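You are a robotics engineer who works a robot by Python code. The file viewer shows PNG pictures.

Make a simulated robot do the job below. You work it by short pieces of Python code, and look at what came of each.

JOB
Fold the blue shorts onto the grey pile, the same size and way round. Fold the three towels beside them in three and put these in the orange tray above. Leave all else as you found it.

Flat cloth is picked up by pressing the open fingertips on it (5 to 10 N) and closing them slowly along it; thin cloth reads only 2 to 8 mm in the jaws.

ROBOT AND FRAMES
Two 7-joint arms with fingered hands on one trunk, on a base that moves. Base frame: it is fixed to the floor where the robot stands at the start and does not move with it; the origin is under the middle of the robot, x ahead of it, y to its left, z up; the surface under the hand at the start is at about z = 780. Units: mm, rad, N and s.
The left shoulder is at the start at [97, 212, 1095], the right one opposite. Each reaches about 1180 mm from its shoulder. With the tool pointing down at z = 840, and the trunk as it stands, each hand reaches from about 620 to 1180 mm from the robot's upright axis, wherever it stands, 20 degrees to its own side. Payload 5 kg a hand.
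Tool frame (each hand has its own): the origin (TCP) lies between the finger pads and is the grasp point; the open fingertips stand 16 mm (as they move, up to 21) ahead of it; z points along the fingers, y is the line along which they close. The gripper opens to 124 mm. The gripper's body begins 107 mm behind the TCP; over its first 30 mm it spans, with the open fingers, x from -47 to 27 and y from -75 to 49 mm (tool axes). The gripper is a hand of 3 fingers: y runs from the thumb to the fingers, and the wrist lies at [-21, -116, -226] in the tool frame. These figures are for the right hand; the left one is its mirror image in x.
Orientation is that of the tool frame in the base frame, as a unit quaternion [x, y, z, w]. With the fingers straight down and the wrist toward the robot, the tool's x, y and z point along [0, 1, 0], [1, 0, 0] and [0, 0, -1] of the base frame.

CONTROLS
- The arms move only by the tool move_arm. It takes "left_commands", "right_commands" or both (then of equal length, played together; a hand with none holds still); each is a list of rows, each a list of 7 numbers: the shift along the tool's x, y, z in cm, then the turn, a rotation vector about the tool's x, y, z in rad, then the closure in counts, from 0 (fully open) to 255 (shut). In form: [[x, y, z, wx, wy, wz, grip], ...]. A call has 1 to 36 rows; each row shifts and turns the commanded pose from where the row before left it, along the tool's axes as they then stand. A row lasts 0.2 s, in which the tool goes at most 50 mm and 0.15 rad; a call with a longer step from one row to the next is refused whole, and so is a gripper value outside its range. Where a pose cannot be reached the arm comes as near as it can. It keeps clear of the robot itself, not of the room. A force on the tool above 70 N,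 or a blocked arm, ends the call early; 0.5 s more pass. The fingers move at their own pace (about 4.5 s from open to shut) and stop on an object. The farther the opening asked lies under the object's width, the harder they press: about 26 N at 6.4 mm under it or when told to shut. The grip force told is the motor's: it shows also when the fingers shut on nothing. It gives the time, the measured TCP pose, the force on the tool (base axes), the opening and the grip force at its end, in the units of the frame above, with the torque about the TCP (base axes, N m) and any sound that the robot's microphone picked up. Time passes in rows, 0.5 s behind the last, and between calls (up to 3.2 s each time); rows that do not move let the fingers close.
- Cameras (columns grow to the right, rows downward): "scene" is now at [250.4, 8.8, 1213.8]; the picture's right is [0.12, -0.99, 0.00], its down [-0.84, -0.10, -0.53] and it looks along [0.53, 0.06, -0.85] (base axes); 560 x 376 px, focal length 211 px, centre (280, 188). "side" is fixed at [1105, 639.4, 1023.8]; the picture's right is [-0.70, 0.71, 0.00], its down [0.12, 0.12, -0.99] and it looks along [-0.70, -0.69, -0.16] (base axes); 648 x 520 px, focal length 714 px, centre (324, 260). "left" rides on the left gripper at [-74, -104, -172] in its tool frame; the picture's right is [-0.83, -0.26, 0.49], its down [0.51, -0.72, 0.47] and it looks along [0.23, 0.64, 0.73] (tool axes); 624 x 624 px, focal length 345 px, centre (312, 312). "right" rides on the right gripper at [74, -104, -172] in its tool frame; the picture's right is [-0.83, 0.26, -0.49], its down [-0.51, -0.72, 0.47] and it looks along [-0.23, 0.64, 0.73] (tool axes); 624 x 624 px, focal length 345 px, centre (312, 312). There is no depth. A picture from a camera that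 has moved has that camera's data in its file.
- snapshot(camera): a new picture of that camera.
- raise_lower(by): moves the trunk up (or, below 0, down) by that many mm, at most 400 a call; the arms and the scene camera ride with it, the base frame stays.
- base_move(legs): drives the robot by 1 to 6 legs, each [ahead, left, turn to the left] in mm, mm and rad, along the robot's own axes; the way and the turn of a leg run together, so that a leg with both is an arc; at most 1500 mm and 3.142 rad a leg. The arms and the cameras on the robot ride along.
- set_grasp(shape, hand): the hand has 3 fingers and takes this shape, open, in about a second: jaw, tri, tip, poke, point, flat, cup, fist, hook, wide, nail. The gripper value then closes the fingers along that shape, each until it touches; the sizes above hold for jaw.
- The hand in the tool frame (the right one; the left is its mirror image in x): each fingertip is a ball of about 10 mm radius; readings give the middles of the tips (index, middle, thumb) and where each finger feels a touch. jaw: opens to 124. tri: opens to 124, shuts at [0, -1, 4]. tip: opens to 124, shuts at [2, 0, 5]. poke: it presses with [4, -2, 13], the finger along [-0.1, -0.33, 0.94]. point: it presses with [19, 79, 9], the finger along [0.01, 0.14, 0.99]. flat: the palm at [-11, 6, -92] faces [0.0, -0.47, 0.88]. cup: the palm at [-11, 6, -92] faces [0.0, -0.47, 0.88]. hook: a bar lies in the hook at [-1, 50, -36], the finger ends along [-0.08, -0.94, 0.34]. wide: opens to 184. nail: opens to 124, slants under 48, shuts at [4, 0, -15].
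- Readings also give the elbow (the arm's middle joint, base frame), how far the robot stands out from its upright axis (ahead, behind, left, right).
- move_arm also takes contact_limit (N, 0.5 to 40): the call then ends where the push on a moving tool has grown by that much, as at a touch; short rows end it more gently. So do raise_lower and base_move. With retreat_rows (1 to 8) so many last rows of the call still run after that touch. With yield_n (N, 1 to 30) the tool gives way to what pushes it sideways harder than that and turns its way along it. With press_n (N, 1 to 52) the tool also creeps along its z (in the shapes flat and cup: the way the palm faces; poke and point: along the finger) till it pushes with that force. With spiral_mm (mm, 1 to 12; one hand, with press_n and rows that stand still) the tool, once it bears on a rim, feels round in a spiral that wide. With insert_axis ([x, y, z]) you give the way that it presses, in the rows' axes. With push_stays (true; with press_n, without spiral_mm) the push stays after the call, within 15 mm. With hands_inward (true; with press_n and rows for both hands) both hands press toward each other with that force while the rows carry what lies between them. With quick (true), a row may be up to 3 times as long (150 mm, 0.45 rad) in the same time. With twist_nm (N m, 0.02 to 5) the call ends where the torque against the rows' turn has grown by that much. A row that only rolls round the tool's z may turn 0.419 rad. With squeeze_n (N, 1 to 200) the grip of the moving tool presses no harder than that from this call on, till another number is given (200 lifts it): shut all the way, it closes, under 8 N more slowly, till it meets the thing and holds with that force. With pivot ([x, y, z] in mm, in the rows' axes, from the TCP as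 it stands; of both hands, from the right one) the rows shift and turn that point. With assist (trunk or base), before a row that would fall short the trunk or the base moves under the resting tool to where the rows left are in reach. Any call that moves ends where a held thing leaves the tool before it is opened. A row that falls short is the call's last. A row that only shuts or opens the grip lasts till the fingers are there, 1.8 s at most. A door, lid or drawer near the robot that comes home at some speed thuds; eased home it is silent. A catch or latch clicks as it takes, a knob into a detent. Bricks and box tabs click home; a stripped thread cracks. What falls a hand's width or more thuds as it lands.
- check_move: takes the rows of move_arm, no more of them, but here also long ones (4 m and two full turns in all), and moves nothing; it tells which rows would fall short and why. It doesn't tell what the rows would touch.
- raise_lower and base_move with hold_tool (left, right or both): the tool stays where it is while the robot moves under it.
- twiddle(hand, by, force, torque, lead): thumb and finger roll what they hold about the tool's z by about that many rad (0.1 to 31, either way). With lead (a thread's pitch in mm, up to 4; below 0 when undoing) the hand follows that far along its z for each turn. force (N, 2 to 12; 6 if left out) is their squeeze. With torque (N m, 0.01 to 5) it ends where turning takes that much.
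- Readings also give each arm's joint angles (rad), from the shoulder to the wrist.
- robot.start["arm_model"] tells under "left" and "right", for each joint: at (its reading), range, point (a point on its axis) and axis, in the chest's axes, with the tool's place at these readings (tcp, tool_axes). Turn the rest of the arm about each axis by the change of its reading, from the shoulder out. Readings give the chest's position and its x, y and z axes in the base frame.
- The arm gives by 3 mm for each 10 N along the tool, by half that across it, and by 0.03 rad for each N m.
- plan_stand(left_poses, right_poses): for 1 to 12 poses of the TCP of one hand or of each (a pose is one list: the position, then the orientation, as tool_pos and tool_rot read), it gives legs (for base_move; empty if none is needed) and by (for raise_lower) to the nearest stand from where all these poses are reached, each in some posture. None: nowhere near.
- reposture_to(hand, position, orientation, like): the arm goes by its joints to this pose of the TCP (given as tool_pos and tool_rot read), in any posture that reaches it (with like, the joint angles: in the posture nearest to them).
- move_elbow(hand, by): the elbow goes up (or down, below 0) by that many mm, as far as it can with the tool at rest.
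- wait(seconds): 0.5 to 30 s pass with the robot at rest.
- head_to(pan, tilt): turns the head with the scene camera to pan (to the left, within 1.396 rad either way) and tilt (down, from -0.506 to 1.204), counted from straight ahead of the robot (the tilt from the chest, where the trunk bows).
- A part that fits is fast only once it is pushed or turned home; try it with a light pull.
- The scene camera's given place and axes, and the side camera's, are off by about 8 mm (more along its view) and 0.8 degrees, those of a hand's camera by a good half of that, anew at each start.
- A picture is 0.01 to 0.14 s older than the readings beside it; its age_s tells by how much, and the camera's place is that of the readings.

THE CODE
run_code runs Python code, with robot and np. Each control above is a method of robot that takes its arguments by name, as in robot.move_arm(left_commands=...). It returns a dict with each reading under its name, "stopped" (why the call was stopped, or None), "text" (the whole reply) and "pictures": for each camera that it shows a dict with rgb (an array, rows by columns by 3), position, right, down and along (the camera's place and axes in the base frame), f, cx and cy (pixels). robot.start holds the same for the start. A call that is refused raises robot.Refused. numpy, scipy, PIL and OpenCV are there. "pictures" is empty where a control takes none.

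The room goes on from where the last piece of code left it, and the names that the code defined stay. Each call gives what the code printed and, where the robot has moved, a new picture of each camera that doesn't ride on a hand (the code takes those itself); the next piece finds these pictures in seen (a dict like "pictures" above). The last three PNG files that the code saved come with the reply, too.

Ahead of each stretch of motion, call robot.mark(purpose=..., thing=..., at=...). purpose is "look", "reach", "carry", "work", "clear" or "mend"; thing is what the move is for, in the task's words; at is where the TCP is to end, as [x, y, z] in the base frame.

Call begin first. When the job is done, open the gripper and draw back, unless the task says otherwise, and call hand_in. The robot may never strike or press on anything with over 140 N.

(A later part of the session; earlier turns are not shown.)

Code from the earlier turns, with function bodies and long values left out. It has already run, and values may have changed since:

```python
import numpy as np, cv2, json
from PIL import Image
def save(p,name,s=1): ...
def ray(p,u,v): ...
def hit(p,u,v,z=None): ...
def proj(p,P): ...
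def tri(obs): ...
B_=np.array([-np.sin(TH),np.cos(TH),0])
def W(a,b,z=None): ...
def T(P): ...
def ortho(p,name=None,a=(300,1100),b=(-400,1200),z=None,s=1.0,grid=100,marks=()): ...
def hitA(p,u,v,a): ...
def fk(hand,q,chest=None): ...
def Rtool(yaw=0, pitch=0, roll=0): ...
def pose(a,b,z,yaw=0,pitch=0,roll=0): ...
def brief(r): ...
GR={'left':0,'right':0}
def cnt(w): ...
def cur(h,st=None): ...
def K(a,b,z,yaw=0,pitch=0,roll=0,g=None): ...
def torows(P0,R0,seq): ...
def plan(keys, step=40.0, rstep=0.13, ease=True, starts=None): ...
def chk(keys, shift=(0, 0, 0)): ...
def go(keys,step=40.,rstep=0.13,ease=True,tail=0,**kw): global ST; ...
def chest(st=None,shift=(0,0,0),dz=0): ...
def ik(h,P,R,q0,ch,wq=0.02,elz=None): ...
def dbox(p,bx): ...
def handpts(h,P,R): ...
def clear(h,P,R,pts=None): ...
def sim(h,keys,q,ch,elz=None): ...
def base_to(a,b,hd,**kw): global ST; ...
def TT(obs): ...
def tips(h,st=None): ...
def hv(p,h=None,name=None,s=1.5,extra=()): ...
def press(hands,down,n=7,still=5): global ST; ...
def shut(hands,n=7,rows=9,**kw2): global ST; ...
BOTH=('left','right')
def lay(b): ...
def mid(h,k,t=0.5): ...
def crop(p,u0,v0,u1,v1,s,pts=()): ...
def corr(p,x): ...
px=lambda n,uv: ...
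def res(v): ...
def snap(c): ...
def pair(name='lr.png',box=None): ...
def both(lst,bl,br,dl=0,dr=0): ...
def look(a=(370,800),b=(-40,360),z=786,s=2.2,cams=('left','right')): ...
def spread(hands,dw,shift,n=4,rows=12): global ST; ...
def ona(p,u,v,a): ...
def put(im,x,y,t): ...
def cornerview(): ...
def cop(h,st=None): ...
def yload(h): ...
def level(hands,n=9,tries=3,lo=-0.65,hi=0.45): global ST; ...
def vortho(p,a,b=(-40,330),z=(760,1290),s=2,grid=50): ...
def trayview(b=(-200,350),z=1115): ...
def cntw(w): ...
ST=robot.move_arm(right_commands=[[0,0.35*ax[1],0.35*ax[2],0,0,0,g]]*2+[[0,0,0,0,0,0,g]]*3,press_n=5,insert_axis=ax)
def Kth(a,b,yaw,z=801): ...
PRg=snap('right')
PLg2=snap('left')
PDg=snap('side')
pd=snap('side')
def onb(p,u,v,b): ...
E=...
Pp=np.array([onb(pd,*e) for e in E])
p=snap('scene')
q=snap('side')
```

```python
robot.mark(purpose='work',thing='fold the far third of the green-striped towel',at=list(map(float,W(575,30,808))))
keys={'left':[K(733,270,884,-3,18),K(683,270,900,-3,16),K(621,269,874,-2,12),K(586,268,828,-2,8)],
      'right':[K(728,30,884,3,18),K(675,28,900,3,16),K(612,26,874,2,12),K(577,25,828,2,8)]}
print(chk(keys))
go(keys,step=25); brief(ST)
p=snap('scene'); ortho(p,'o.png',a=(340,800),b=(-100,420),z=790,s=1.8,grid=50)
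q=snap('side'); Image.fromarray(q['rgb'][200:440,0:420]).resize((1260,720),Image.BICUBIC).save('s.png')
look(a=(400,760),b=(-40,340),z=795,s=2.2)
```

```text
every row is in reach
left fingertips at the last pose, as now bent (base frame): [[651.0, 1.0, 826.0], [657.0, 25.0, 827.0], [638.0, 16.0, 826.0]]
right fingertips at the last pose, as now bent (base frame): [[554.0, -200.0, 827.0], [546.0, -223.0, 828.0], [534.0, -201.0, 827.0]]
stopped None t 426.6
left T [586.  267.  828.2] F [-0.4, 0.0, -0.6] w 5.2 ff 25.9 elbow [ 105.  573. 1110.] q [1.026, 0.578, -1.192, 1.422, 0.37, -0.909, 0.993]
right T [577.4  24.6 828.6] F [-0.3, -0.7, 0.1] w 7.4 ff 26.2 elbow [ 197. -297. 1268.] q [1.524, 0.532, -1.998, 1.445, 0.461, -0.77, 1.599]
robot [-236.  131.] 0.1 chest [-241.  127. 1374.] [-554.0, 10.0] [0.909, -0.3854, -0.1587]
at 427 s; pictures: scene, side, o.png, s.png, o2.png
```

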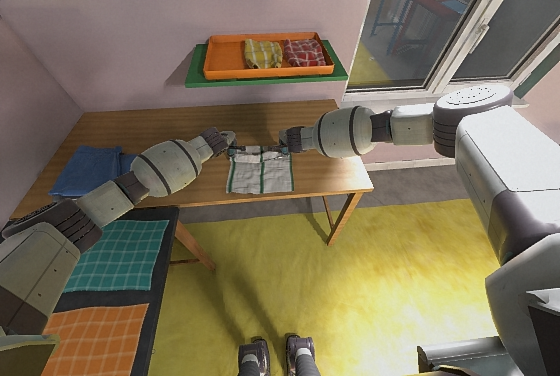

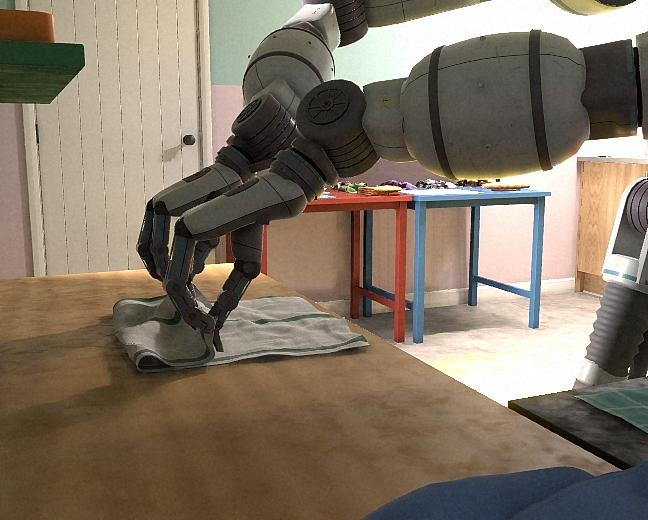

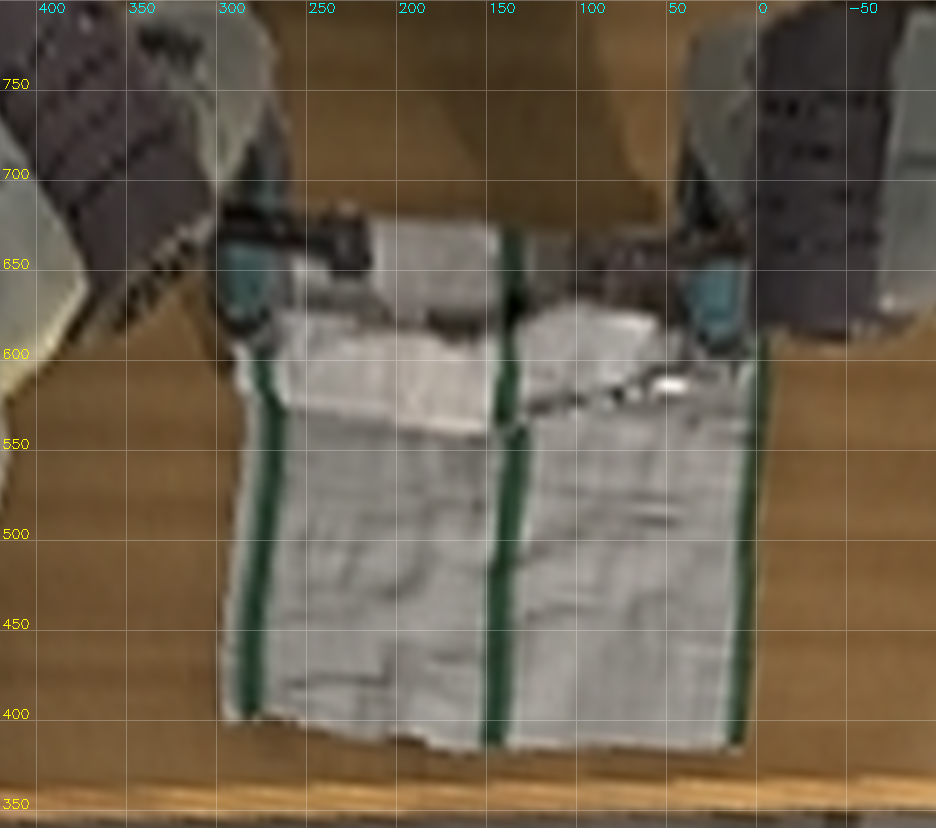

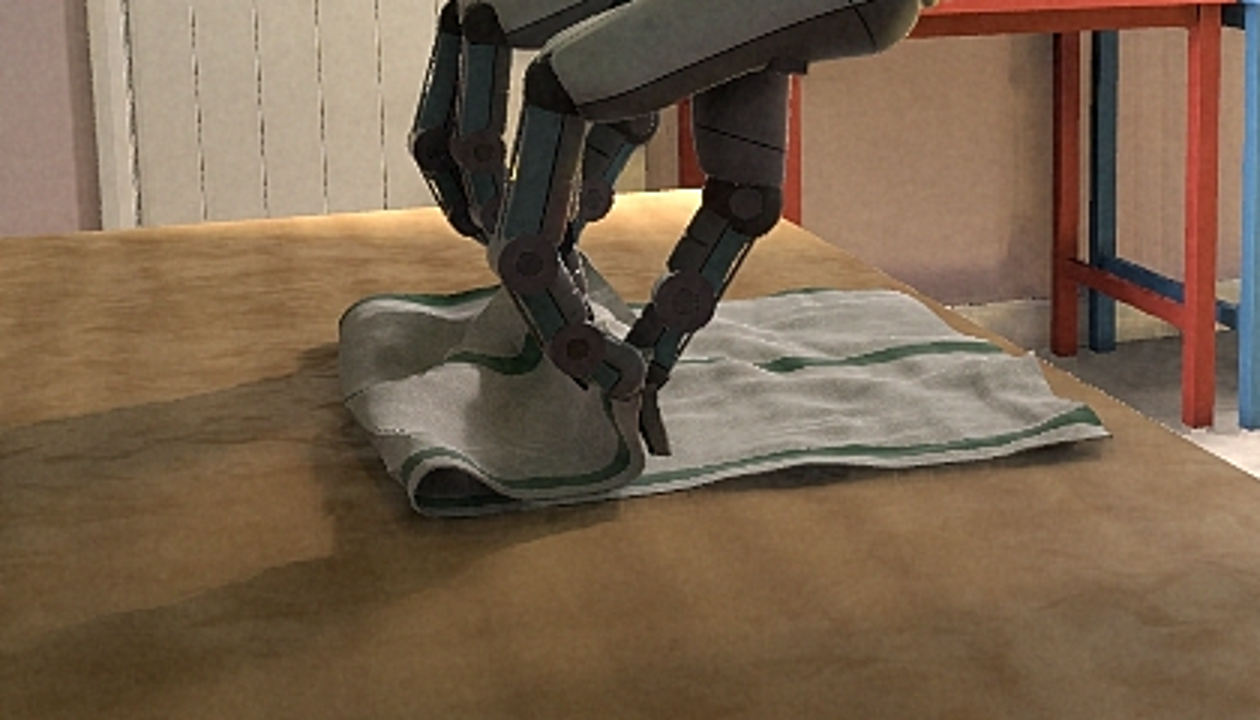

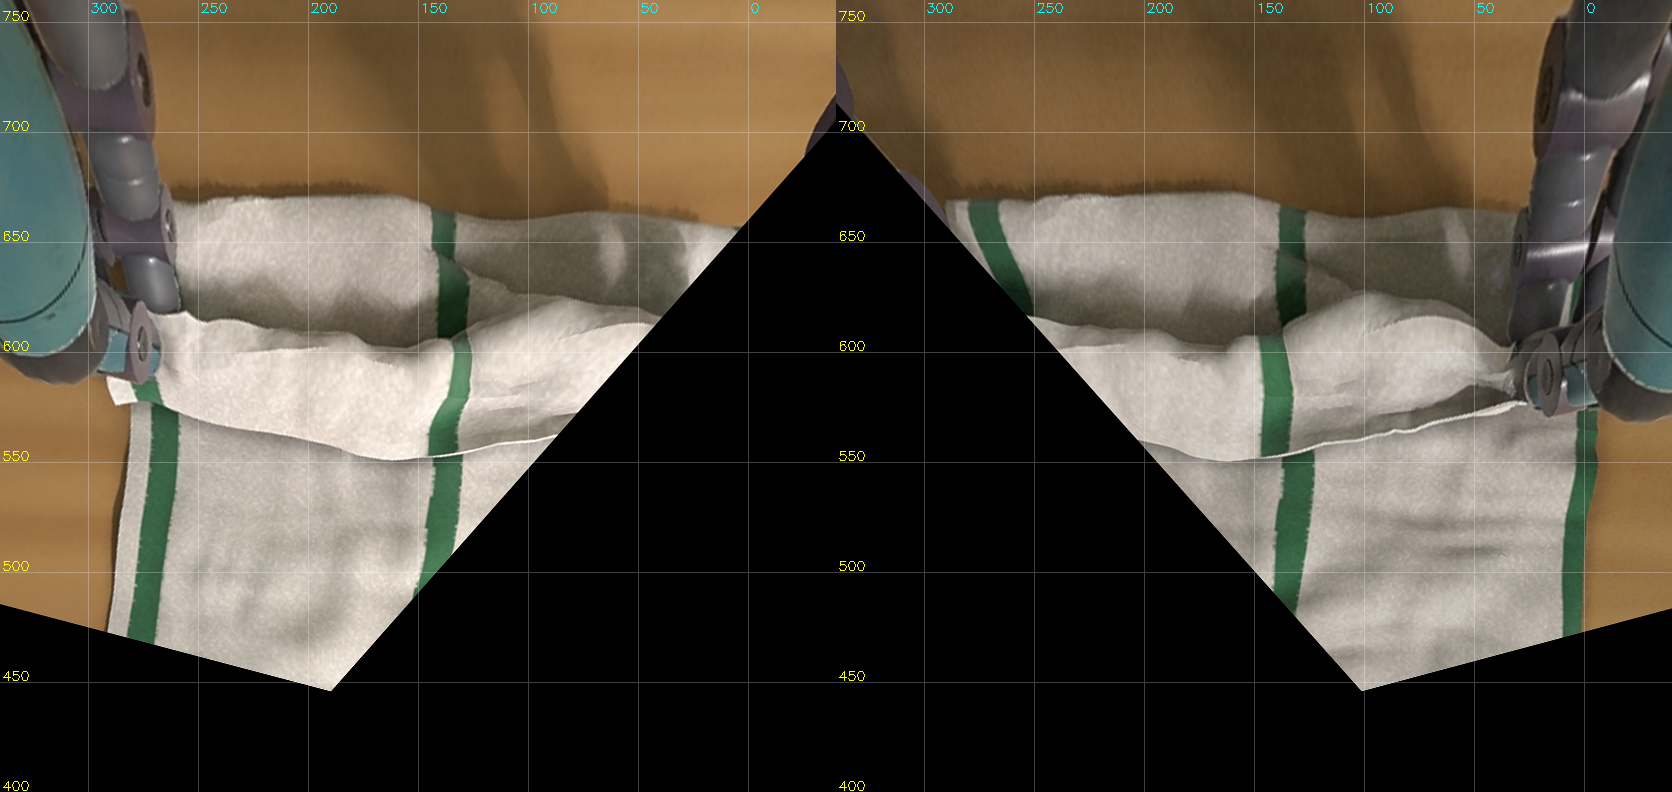

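```python
go({'left':[K(560,268,824,-2,6),K(568,268,808,-1,3)],'right':[K(548,24,824,2,6),K(556,24,808,1,3)]},step=15); brief(ST)
q=snap('side'); Image.fromarray(q['rgb'][200:440,0:420]).resize((1260,720),Image.BICUBIC).save('s.png')
look(a=(400,760),b=(-40,340),z=795,s=2.2)
```

```text
stopped None t 428.2
left T [567.4 268.  808.4] F [-0.3, 0.3, 0.2] w 5.2 ff 25.5 elbow [ 107.  570. 1110.] q [1.031, 0.571, -1.216, 1.408, 0.442, -0.96, 0.979]
right T [555.7  24.5 808.9] F [0.1, -0.6, 0.2] w 7.4 ff 26.1 elbow [ 200. -292. 1269.] q [1.527, 0.518, -2.023, 1.438, 0.586, -0.78, 1.55]
robot [-236.  131.] 0.1 chest [-242.  127. 1374.] [-554.0, 10.0] [0.9091, -0.3855, -0.1578]
at 428 s; pictures: scene, side, s.png, o2.png
```

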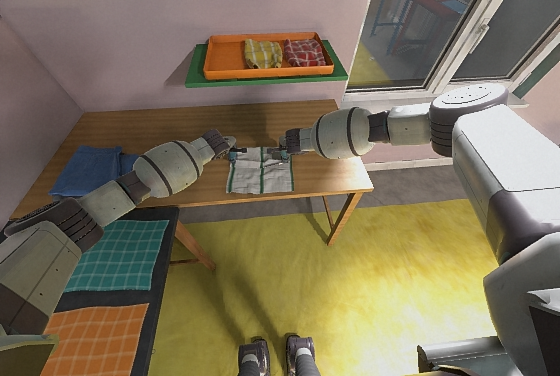

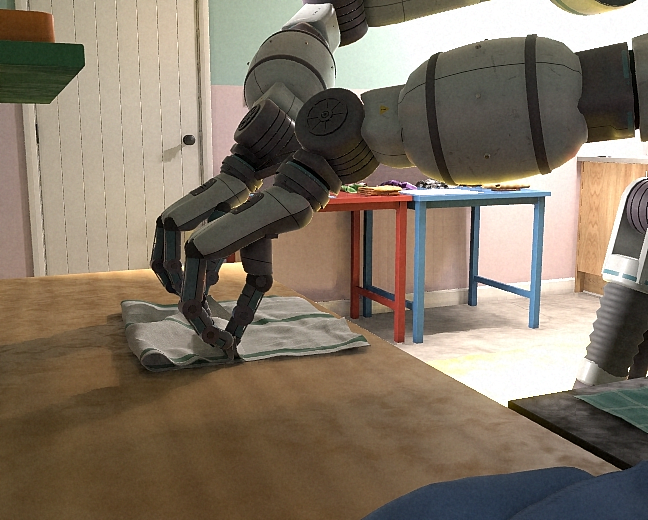

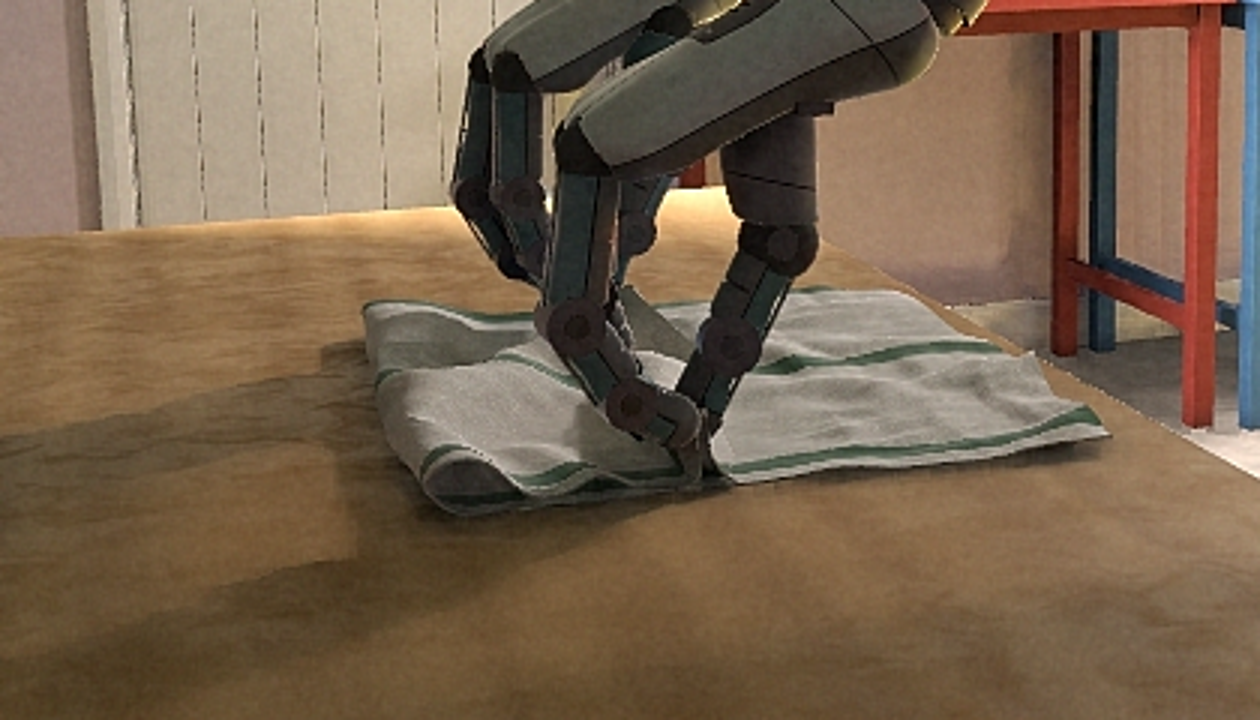

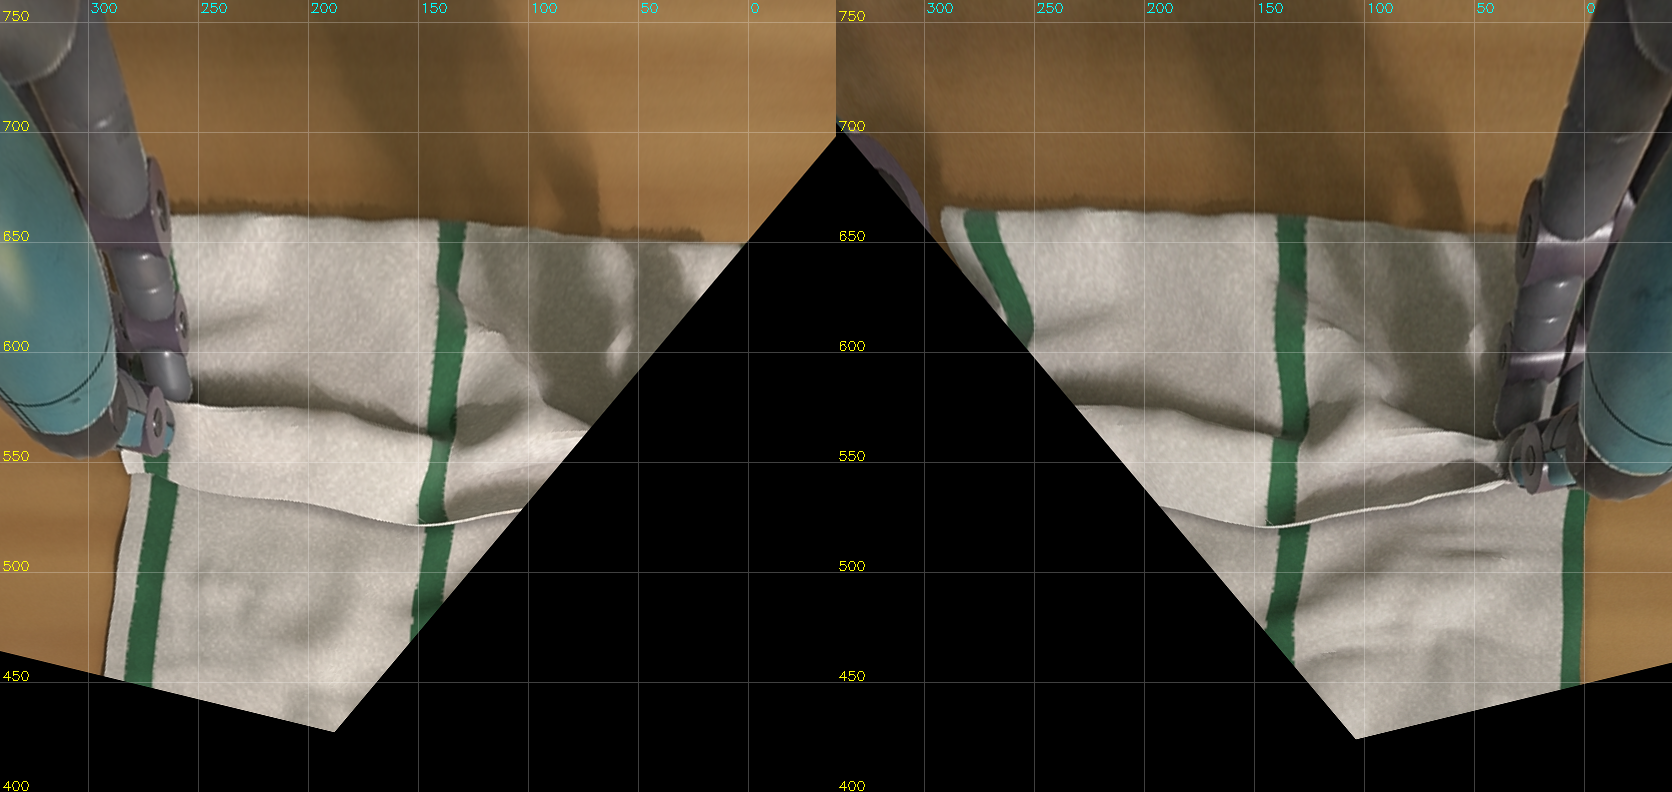

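```python
robot.mark(purpose='clear',thing='green-striped towel, first fold',at=list(map(float,W(560,24,870))))
GR['left']=cnt(5.2); GR['right']=cnt(7.4)
go({'left':[K(555,268,808,-1,3,g=cnt(32))],'right':[K(542,24,808,1,3,g=cnt(36))]},step=3.5,ease=False,tail=1); brief(ST)
go({'left':[K(556,268,835,-1,2),K(585,268,868,0,0,g=cnt(32))],'right':[K(543,24,835,1,2),K(575,22,868,0,0,g=cnt(32))]},step=20); brief(ST)
q=snap('side'); Image.fromarray(q['rgb'][200:440,0:420]).resize((1260,720),Image.BICUBIC).save('s.png')
look(a=(400,760),b=(-40,340),z=792,s=2.2)
p=snap('scene'); ortho(p,'o.png',a=(340,800),b=(-100,420),z=790,s=1.8,grid=50)
```

```text
stopped None t 429.7
left T [555.7 268.9 807.8] F [0.2, 0.0, -0.6] w 28.5 ff 0.0 elbow [ 100.  579. 1108.] q [1.018, 0.59, -1.213, 1.449, 0.431, -0.967, 0.986]
right T [542.8  23.3 807.7] F [0.4, -0.6, 0.4] w 33.7 ff 0.1 elbow [ 195. -300. 1266.] q [1.52, 0.539, -2.016, 1.478, 0.557, -0.803, 1.569]
robot [-236.  131.] 0.1 chest [-241.  128. 1374.] [-554.0, 10.0] [0.909, -0.3855, -0.1584]
stopped None t 431.3
left T [585.2 267.9 868.2] F [-0.4, 0.0, -0.3] w 28.9 ff 0.2 elbow [ 129.  569. 1139.] q [1.119, 0.565, -1.192, 1.412, 0.576, -1.066, 0.906]
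right T [574.2  22.9 868.2] F [-0.1, -0.8, 0.7] w 32.9 ff 0.0 elbow [ 207. -294. 1307.] q [1.62, 0.525, -2.011, 1.449, 0.773, -0.812, 1.417]
robot [-236.  131.] 0.1 chest [-241.  127. 1374.] [-554.0, 10.0] [0.9088, -0.3853, -0.1599]
at 431 s; pictures: scene, side, s.png, o2.png, o.png
```

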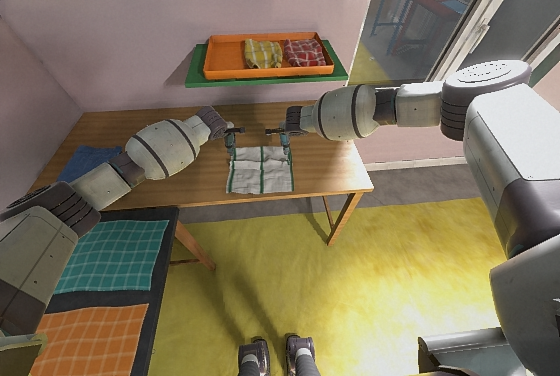

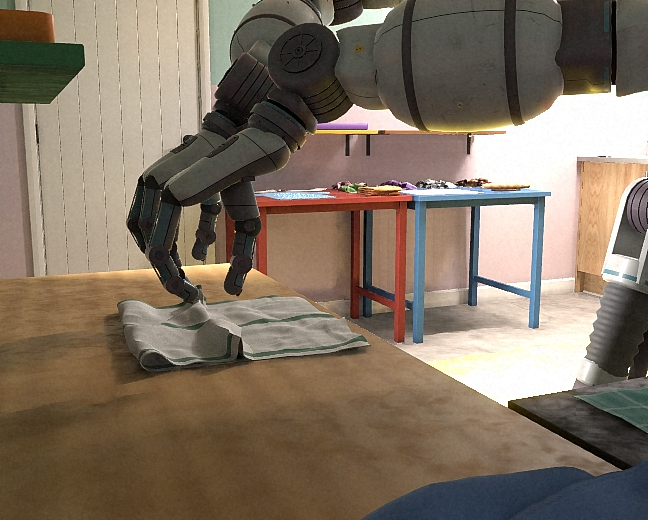

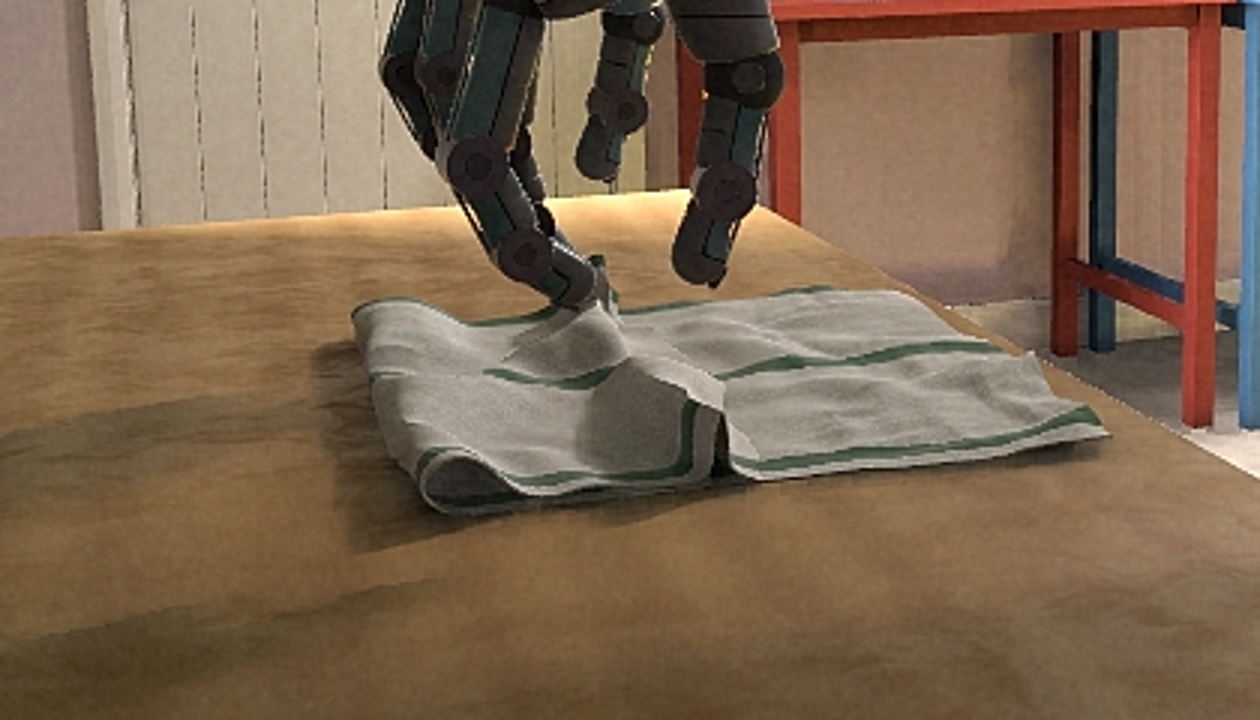

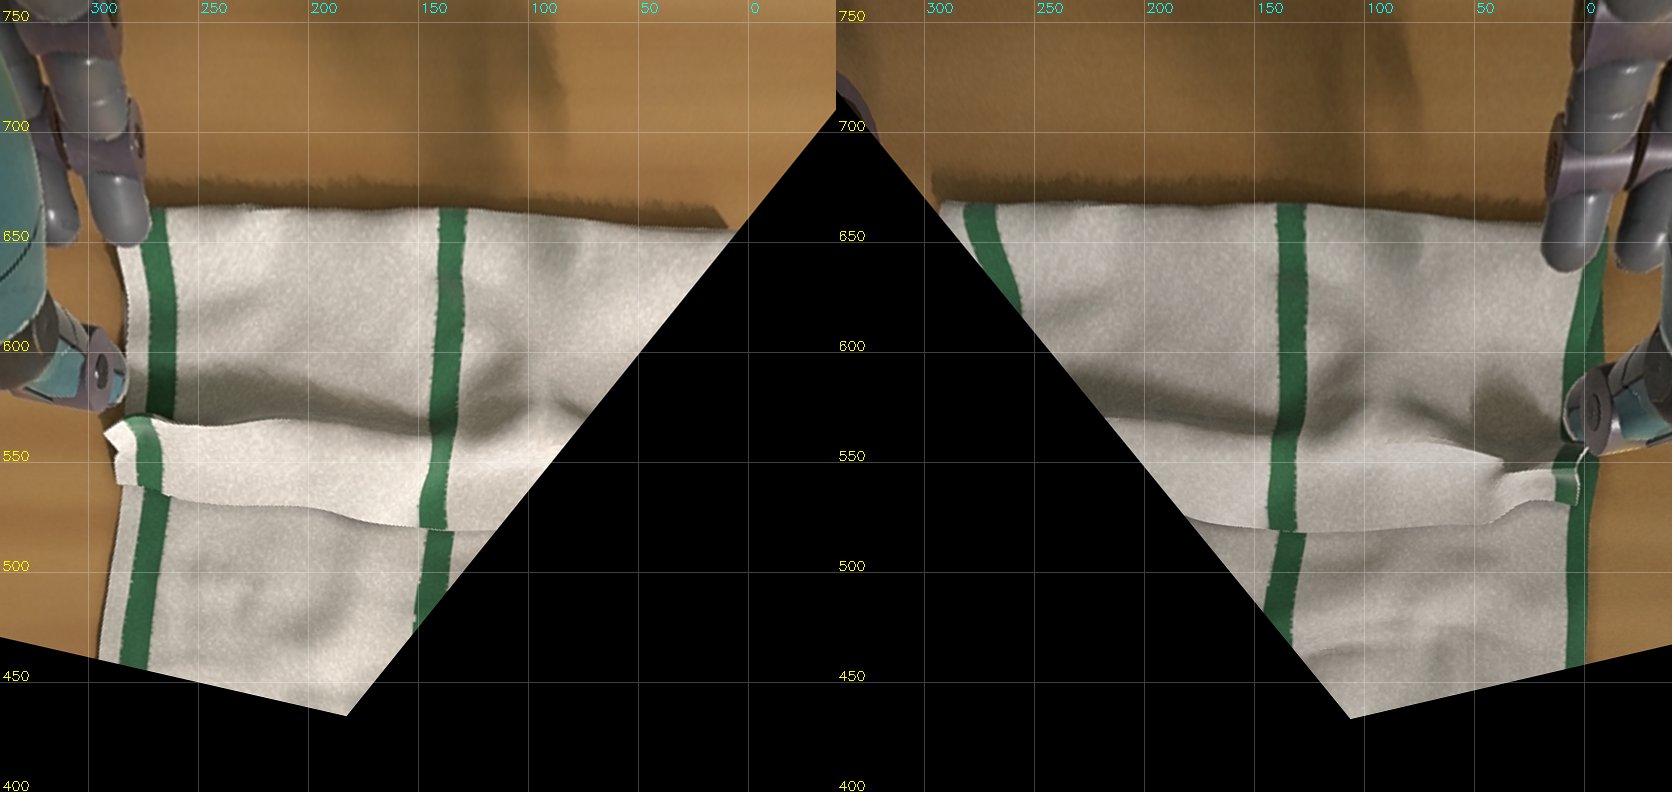

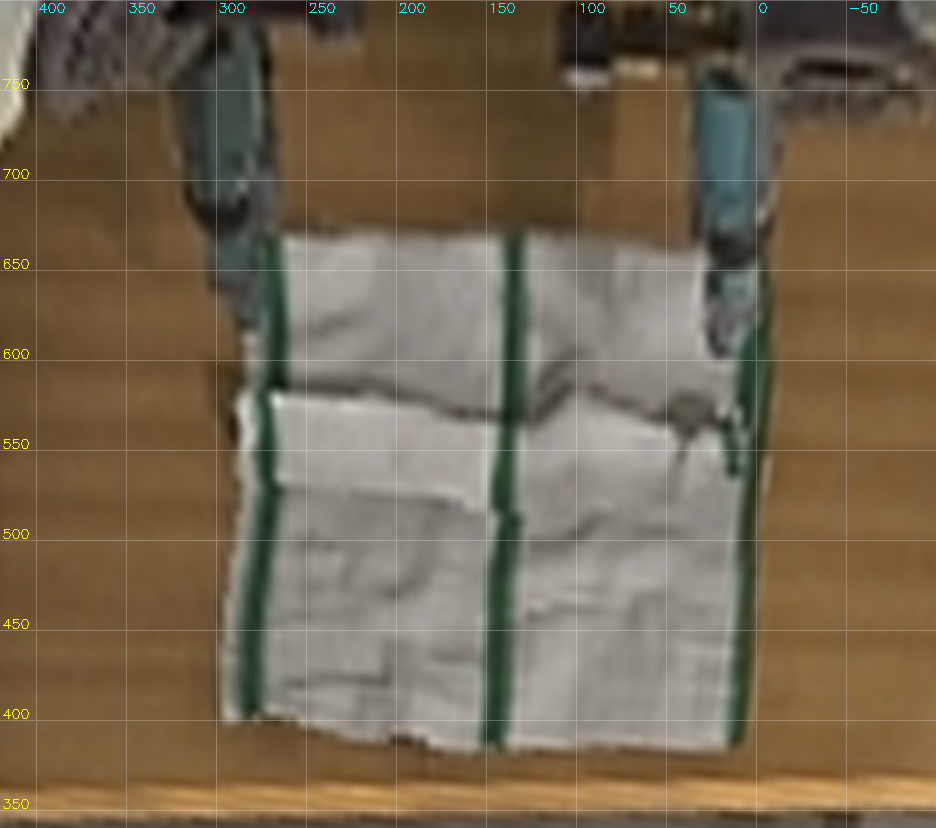

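```python
robot.mark(purpose='reach',thing='both ends of the first fold of the green-striped towel',at=list(map(float,W(647,13,798))))
go({'left':[K(635,270,858,0,-1),K(656,270,832,0,-1),K(656,270,815,0,-1)],'right':[K(626,15,858,0,-1),K(647,13,832,0,-1),K(647,13,815,0,-1)]},step=22); brief(ST)
press(BOTH,15,n=7); brief(ST)
print([yload(h) for h in BOTH])
q=snap('side'); Image.fromarray(q['rgb'][200:440,0:420]).resize((1260,720),Image.BICUBIC).save('s.png')
pair('lr.png',box=True)
```

```text
stopped None t 433.3
left T [655.9 269.2 814.9] F [0.3, -0.2, -0.3] w 28.9 ff 0.1 elbow [ 164.  499. 1135.] q [1.155, 0.407, -1.208, 1.035, 0.642, -0.894, 0.756]
right T [647.1  12.3 814.4] F [0.3, -0.7, 0.5] w 32.9 ff 0.0 elbow [ 225. -230. 1267.] q [1.536, 0.379, -2.019, 1.07, 0.974, -0.644, 1.187]
robot [-236.  131.] 0.1 chest [-241.  127. 1374.] [-554.0, 10.0] [0.909, -0.3854, -0.1588]
stopped None t 435.2
left T [656.  269.3 796.7] F [0.4, -0.4, 5.7] w 33.3 ff 0.0 elbow [ 163.  490. 1128.] q [1.141, 0.386, -1.204, 0.991, 0.639, -0.866, 0.742]
right T [646.3  13.4 796.1] F [1.0, -1.2, 5.8] w 32.2 ff 0.0 elbow [ 223. -224. 1252.] q [1.503, 0.367, -2.009, 1.037, 0.949, -0.627, 1.194]
robot [-236.  131.] 0.1 chest [-242.  127. 1374.] [-554.0, 10.0] [0.909, -0.3854, -0.1589]
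[np.float64(-14.263624912781006), np.float64(8.1507738917893)]
at 435 s; pictures: scene, side, s.png, lr.png
```

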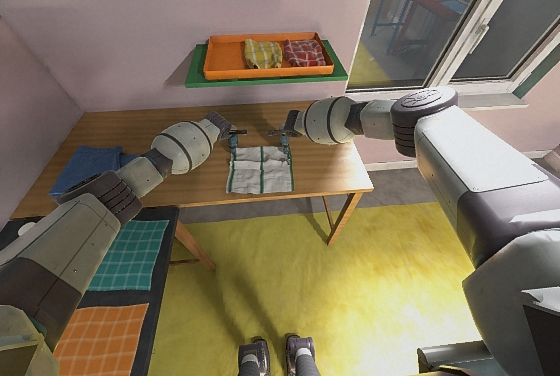

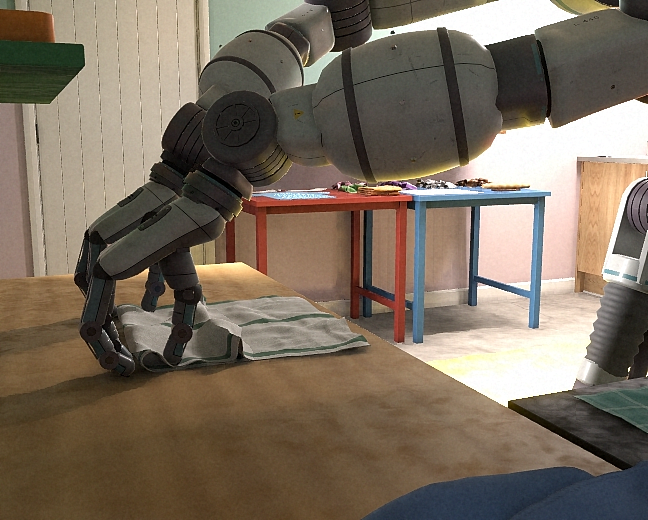

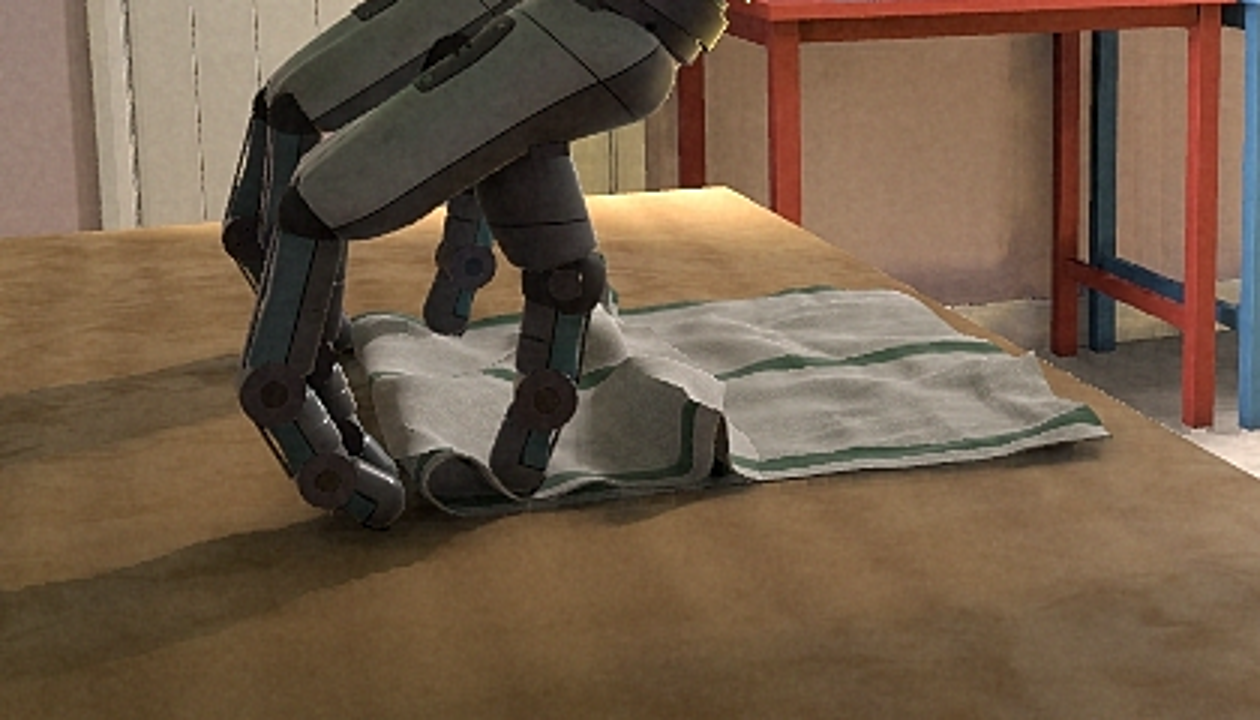

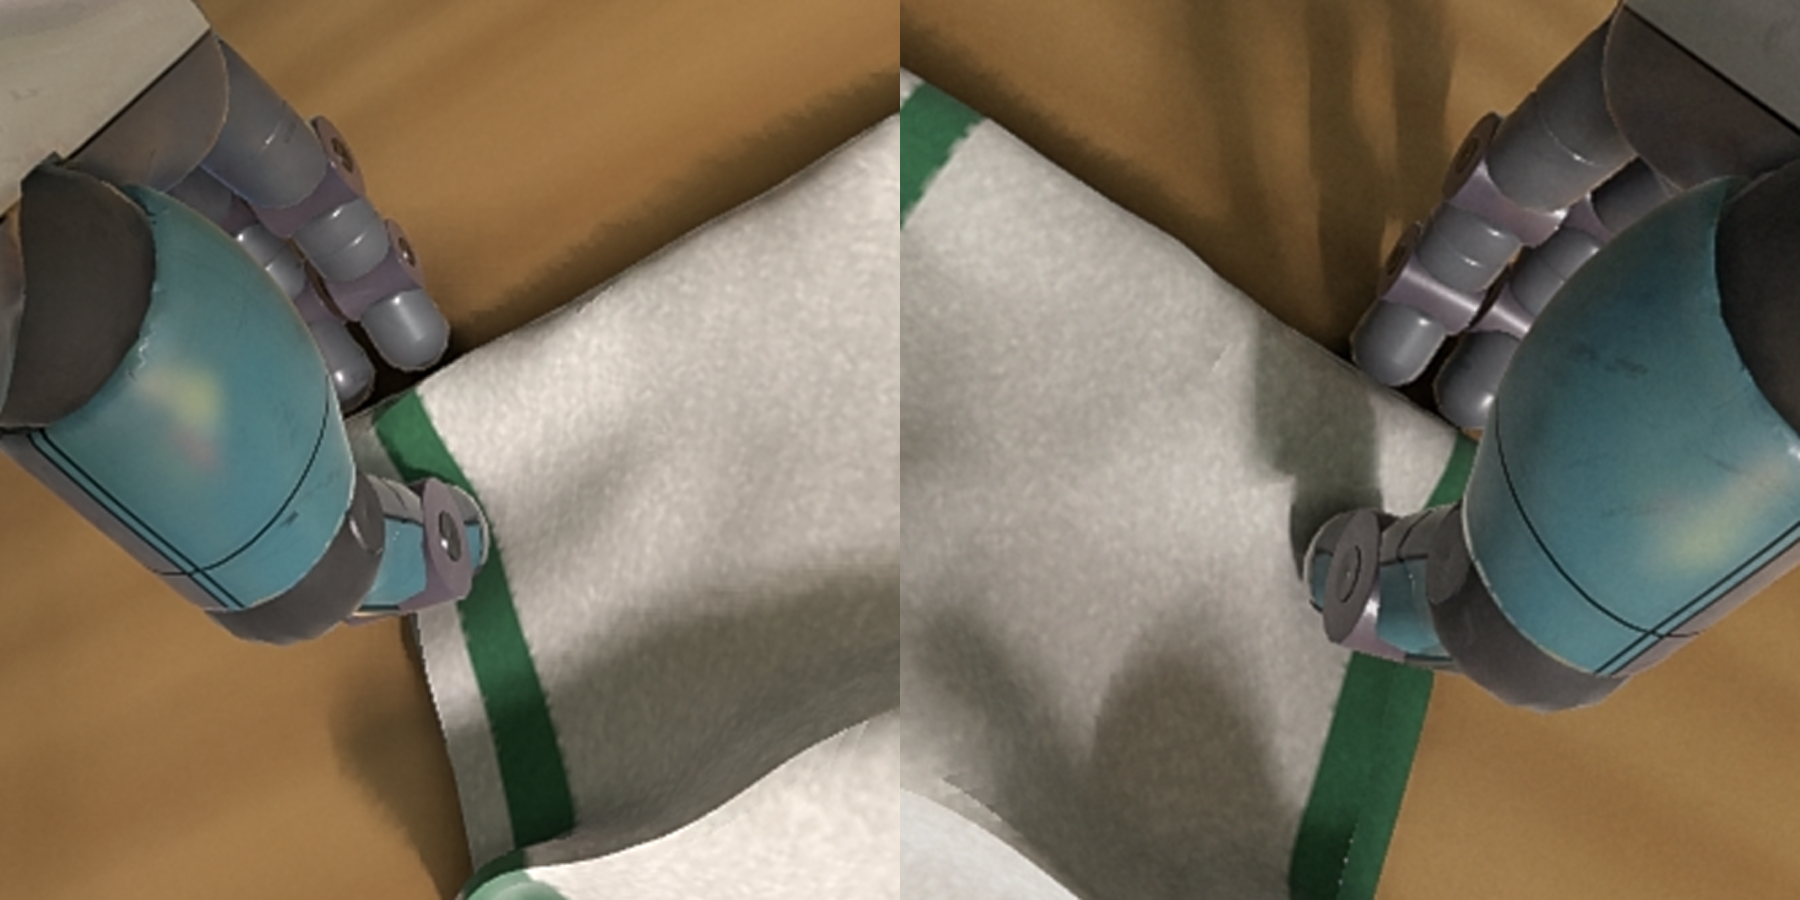

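```python
shut(BOTH,n=8); brief(ST)
robot.mark(purpose='work',thing='second fold of the green-striped towel',at=list(map(float,W(402,20,811))))
go({'left':[K(654,270,815,0,0),K(649,270,838,0,2)],'right':[K(645,13,815,0,0),K(640,13,838,0,2)]},step=14); brief(ST)
q=snap('side'); Image.fromarray(q['rgb'][200:440,0:420]).resize((1260,720),Image.BICUBIC).save('s.png')
pair('lr.png',box=True)
p=snap('scene'); ortho(p,'o.png',a=(340,800),b=(-100,420),z=785,s=1.8,grid=50)
```

```text
stopped None t 441.0
left T [655.3 269.6 795.9] F [-1.0, -0.3, 10.5] w 3.0 ff 26.3 elbow [ 162.  489. 1126.] q [1.136, 0.384, -1.199, 0.988, 0.63, -0.859, 0.742]
right T [646.3  12.7 794.1] F [-0.6, -1.3, 11.2] w 4.8 ff 25.6 elbow [ 223. -222. 1249.] q [1.494, 0.363, -2.0, 1.025, 0.953, -0.625, 1.18]
robot [-236.  131.] 0.1 chest [-244.  127. 1374.] [-554.0, 10.0] [0.9093, -0.3856, -0.1563]
off left 6.4 0.011
off right 5.6 0.012
stopped None t 443.4
left T [649.1 269.5 831.6] F [-0.1, -0.6, -0.4] w 3.0 ff 26.2 elbow [ 154.  516. 1131.] q [1.134, 0.443, -1.183, 1.134, 0.567, -0.922, 0.806]
right T [640.   13.1 832.4] F [0.3, -0.2, 0.1] w 4.4 ff 26.4 elbow [ 219. -250. 1275.] q [1.55, 0.424, -1.995, 1.169, 0.85, -0.684, 1.285]
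robot [-236.  131.] 0.1 chest [-241.  127. 1374.] [-554.0, 10.0] [0.9088, -0.3853, -0.1601]
at 444 s; pictures: scene, side, s.png, lr.png, o.png
```

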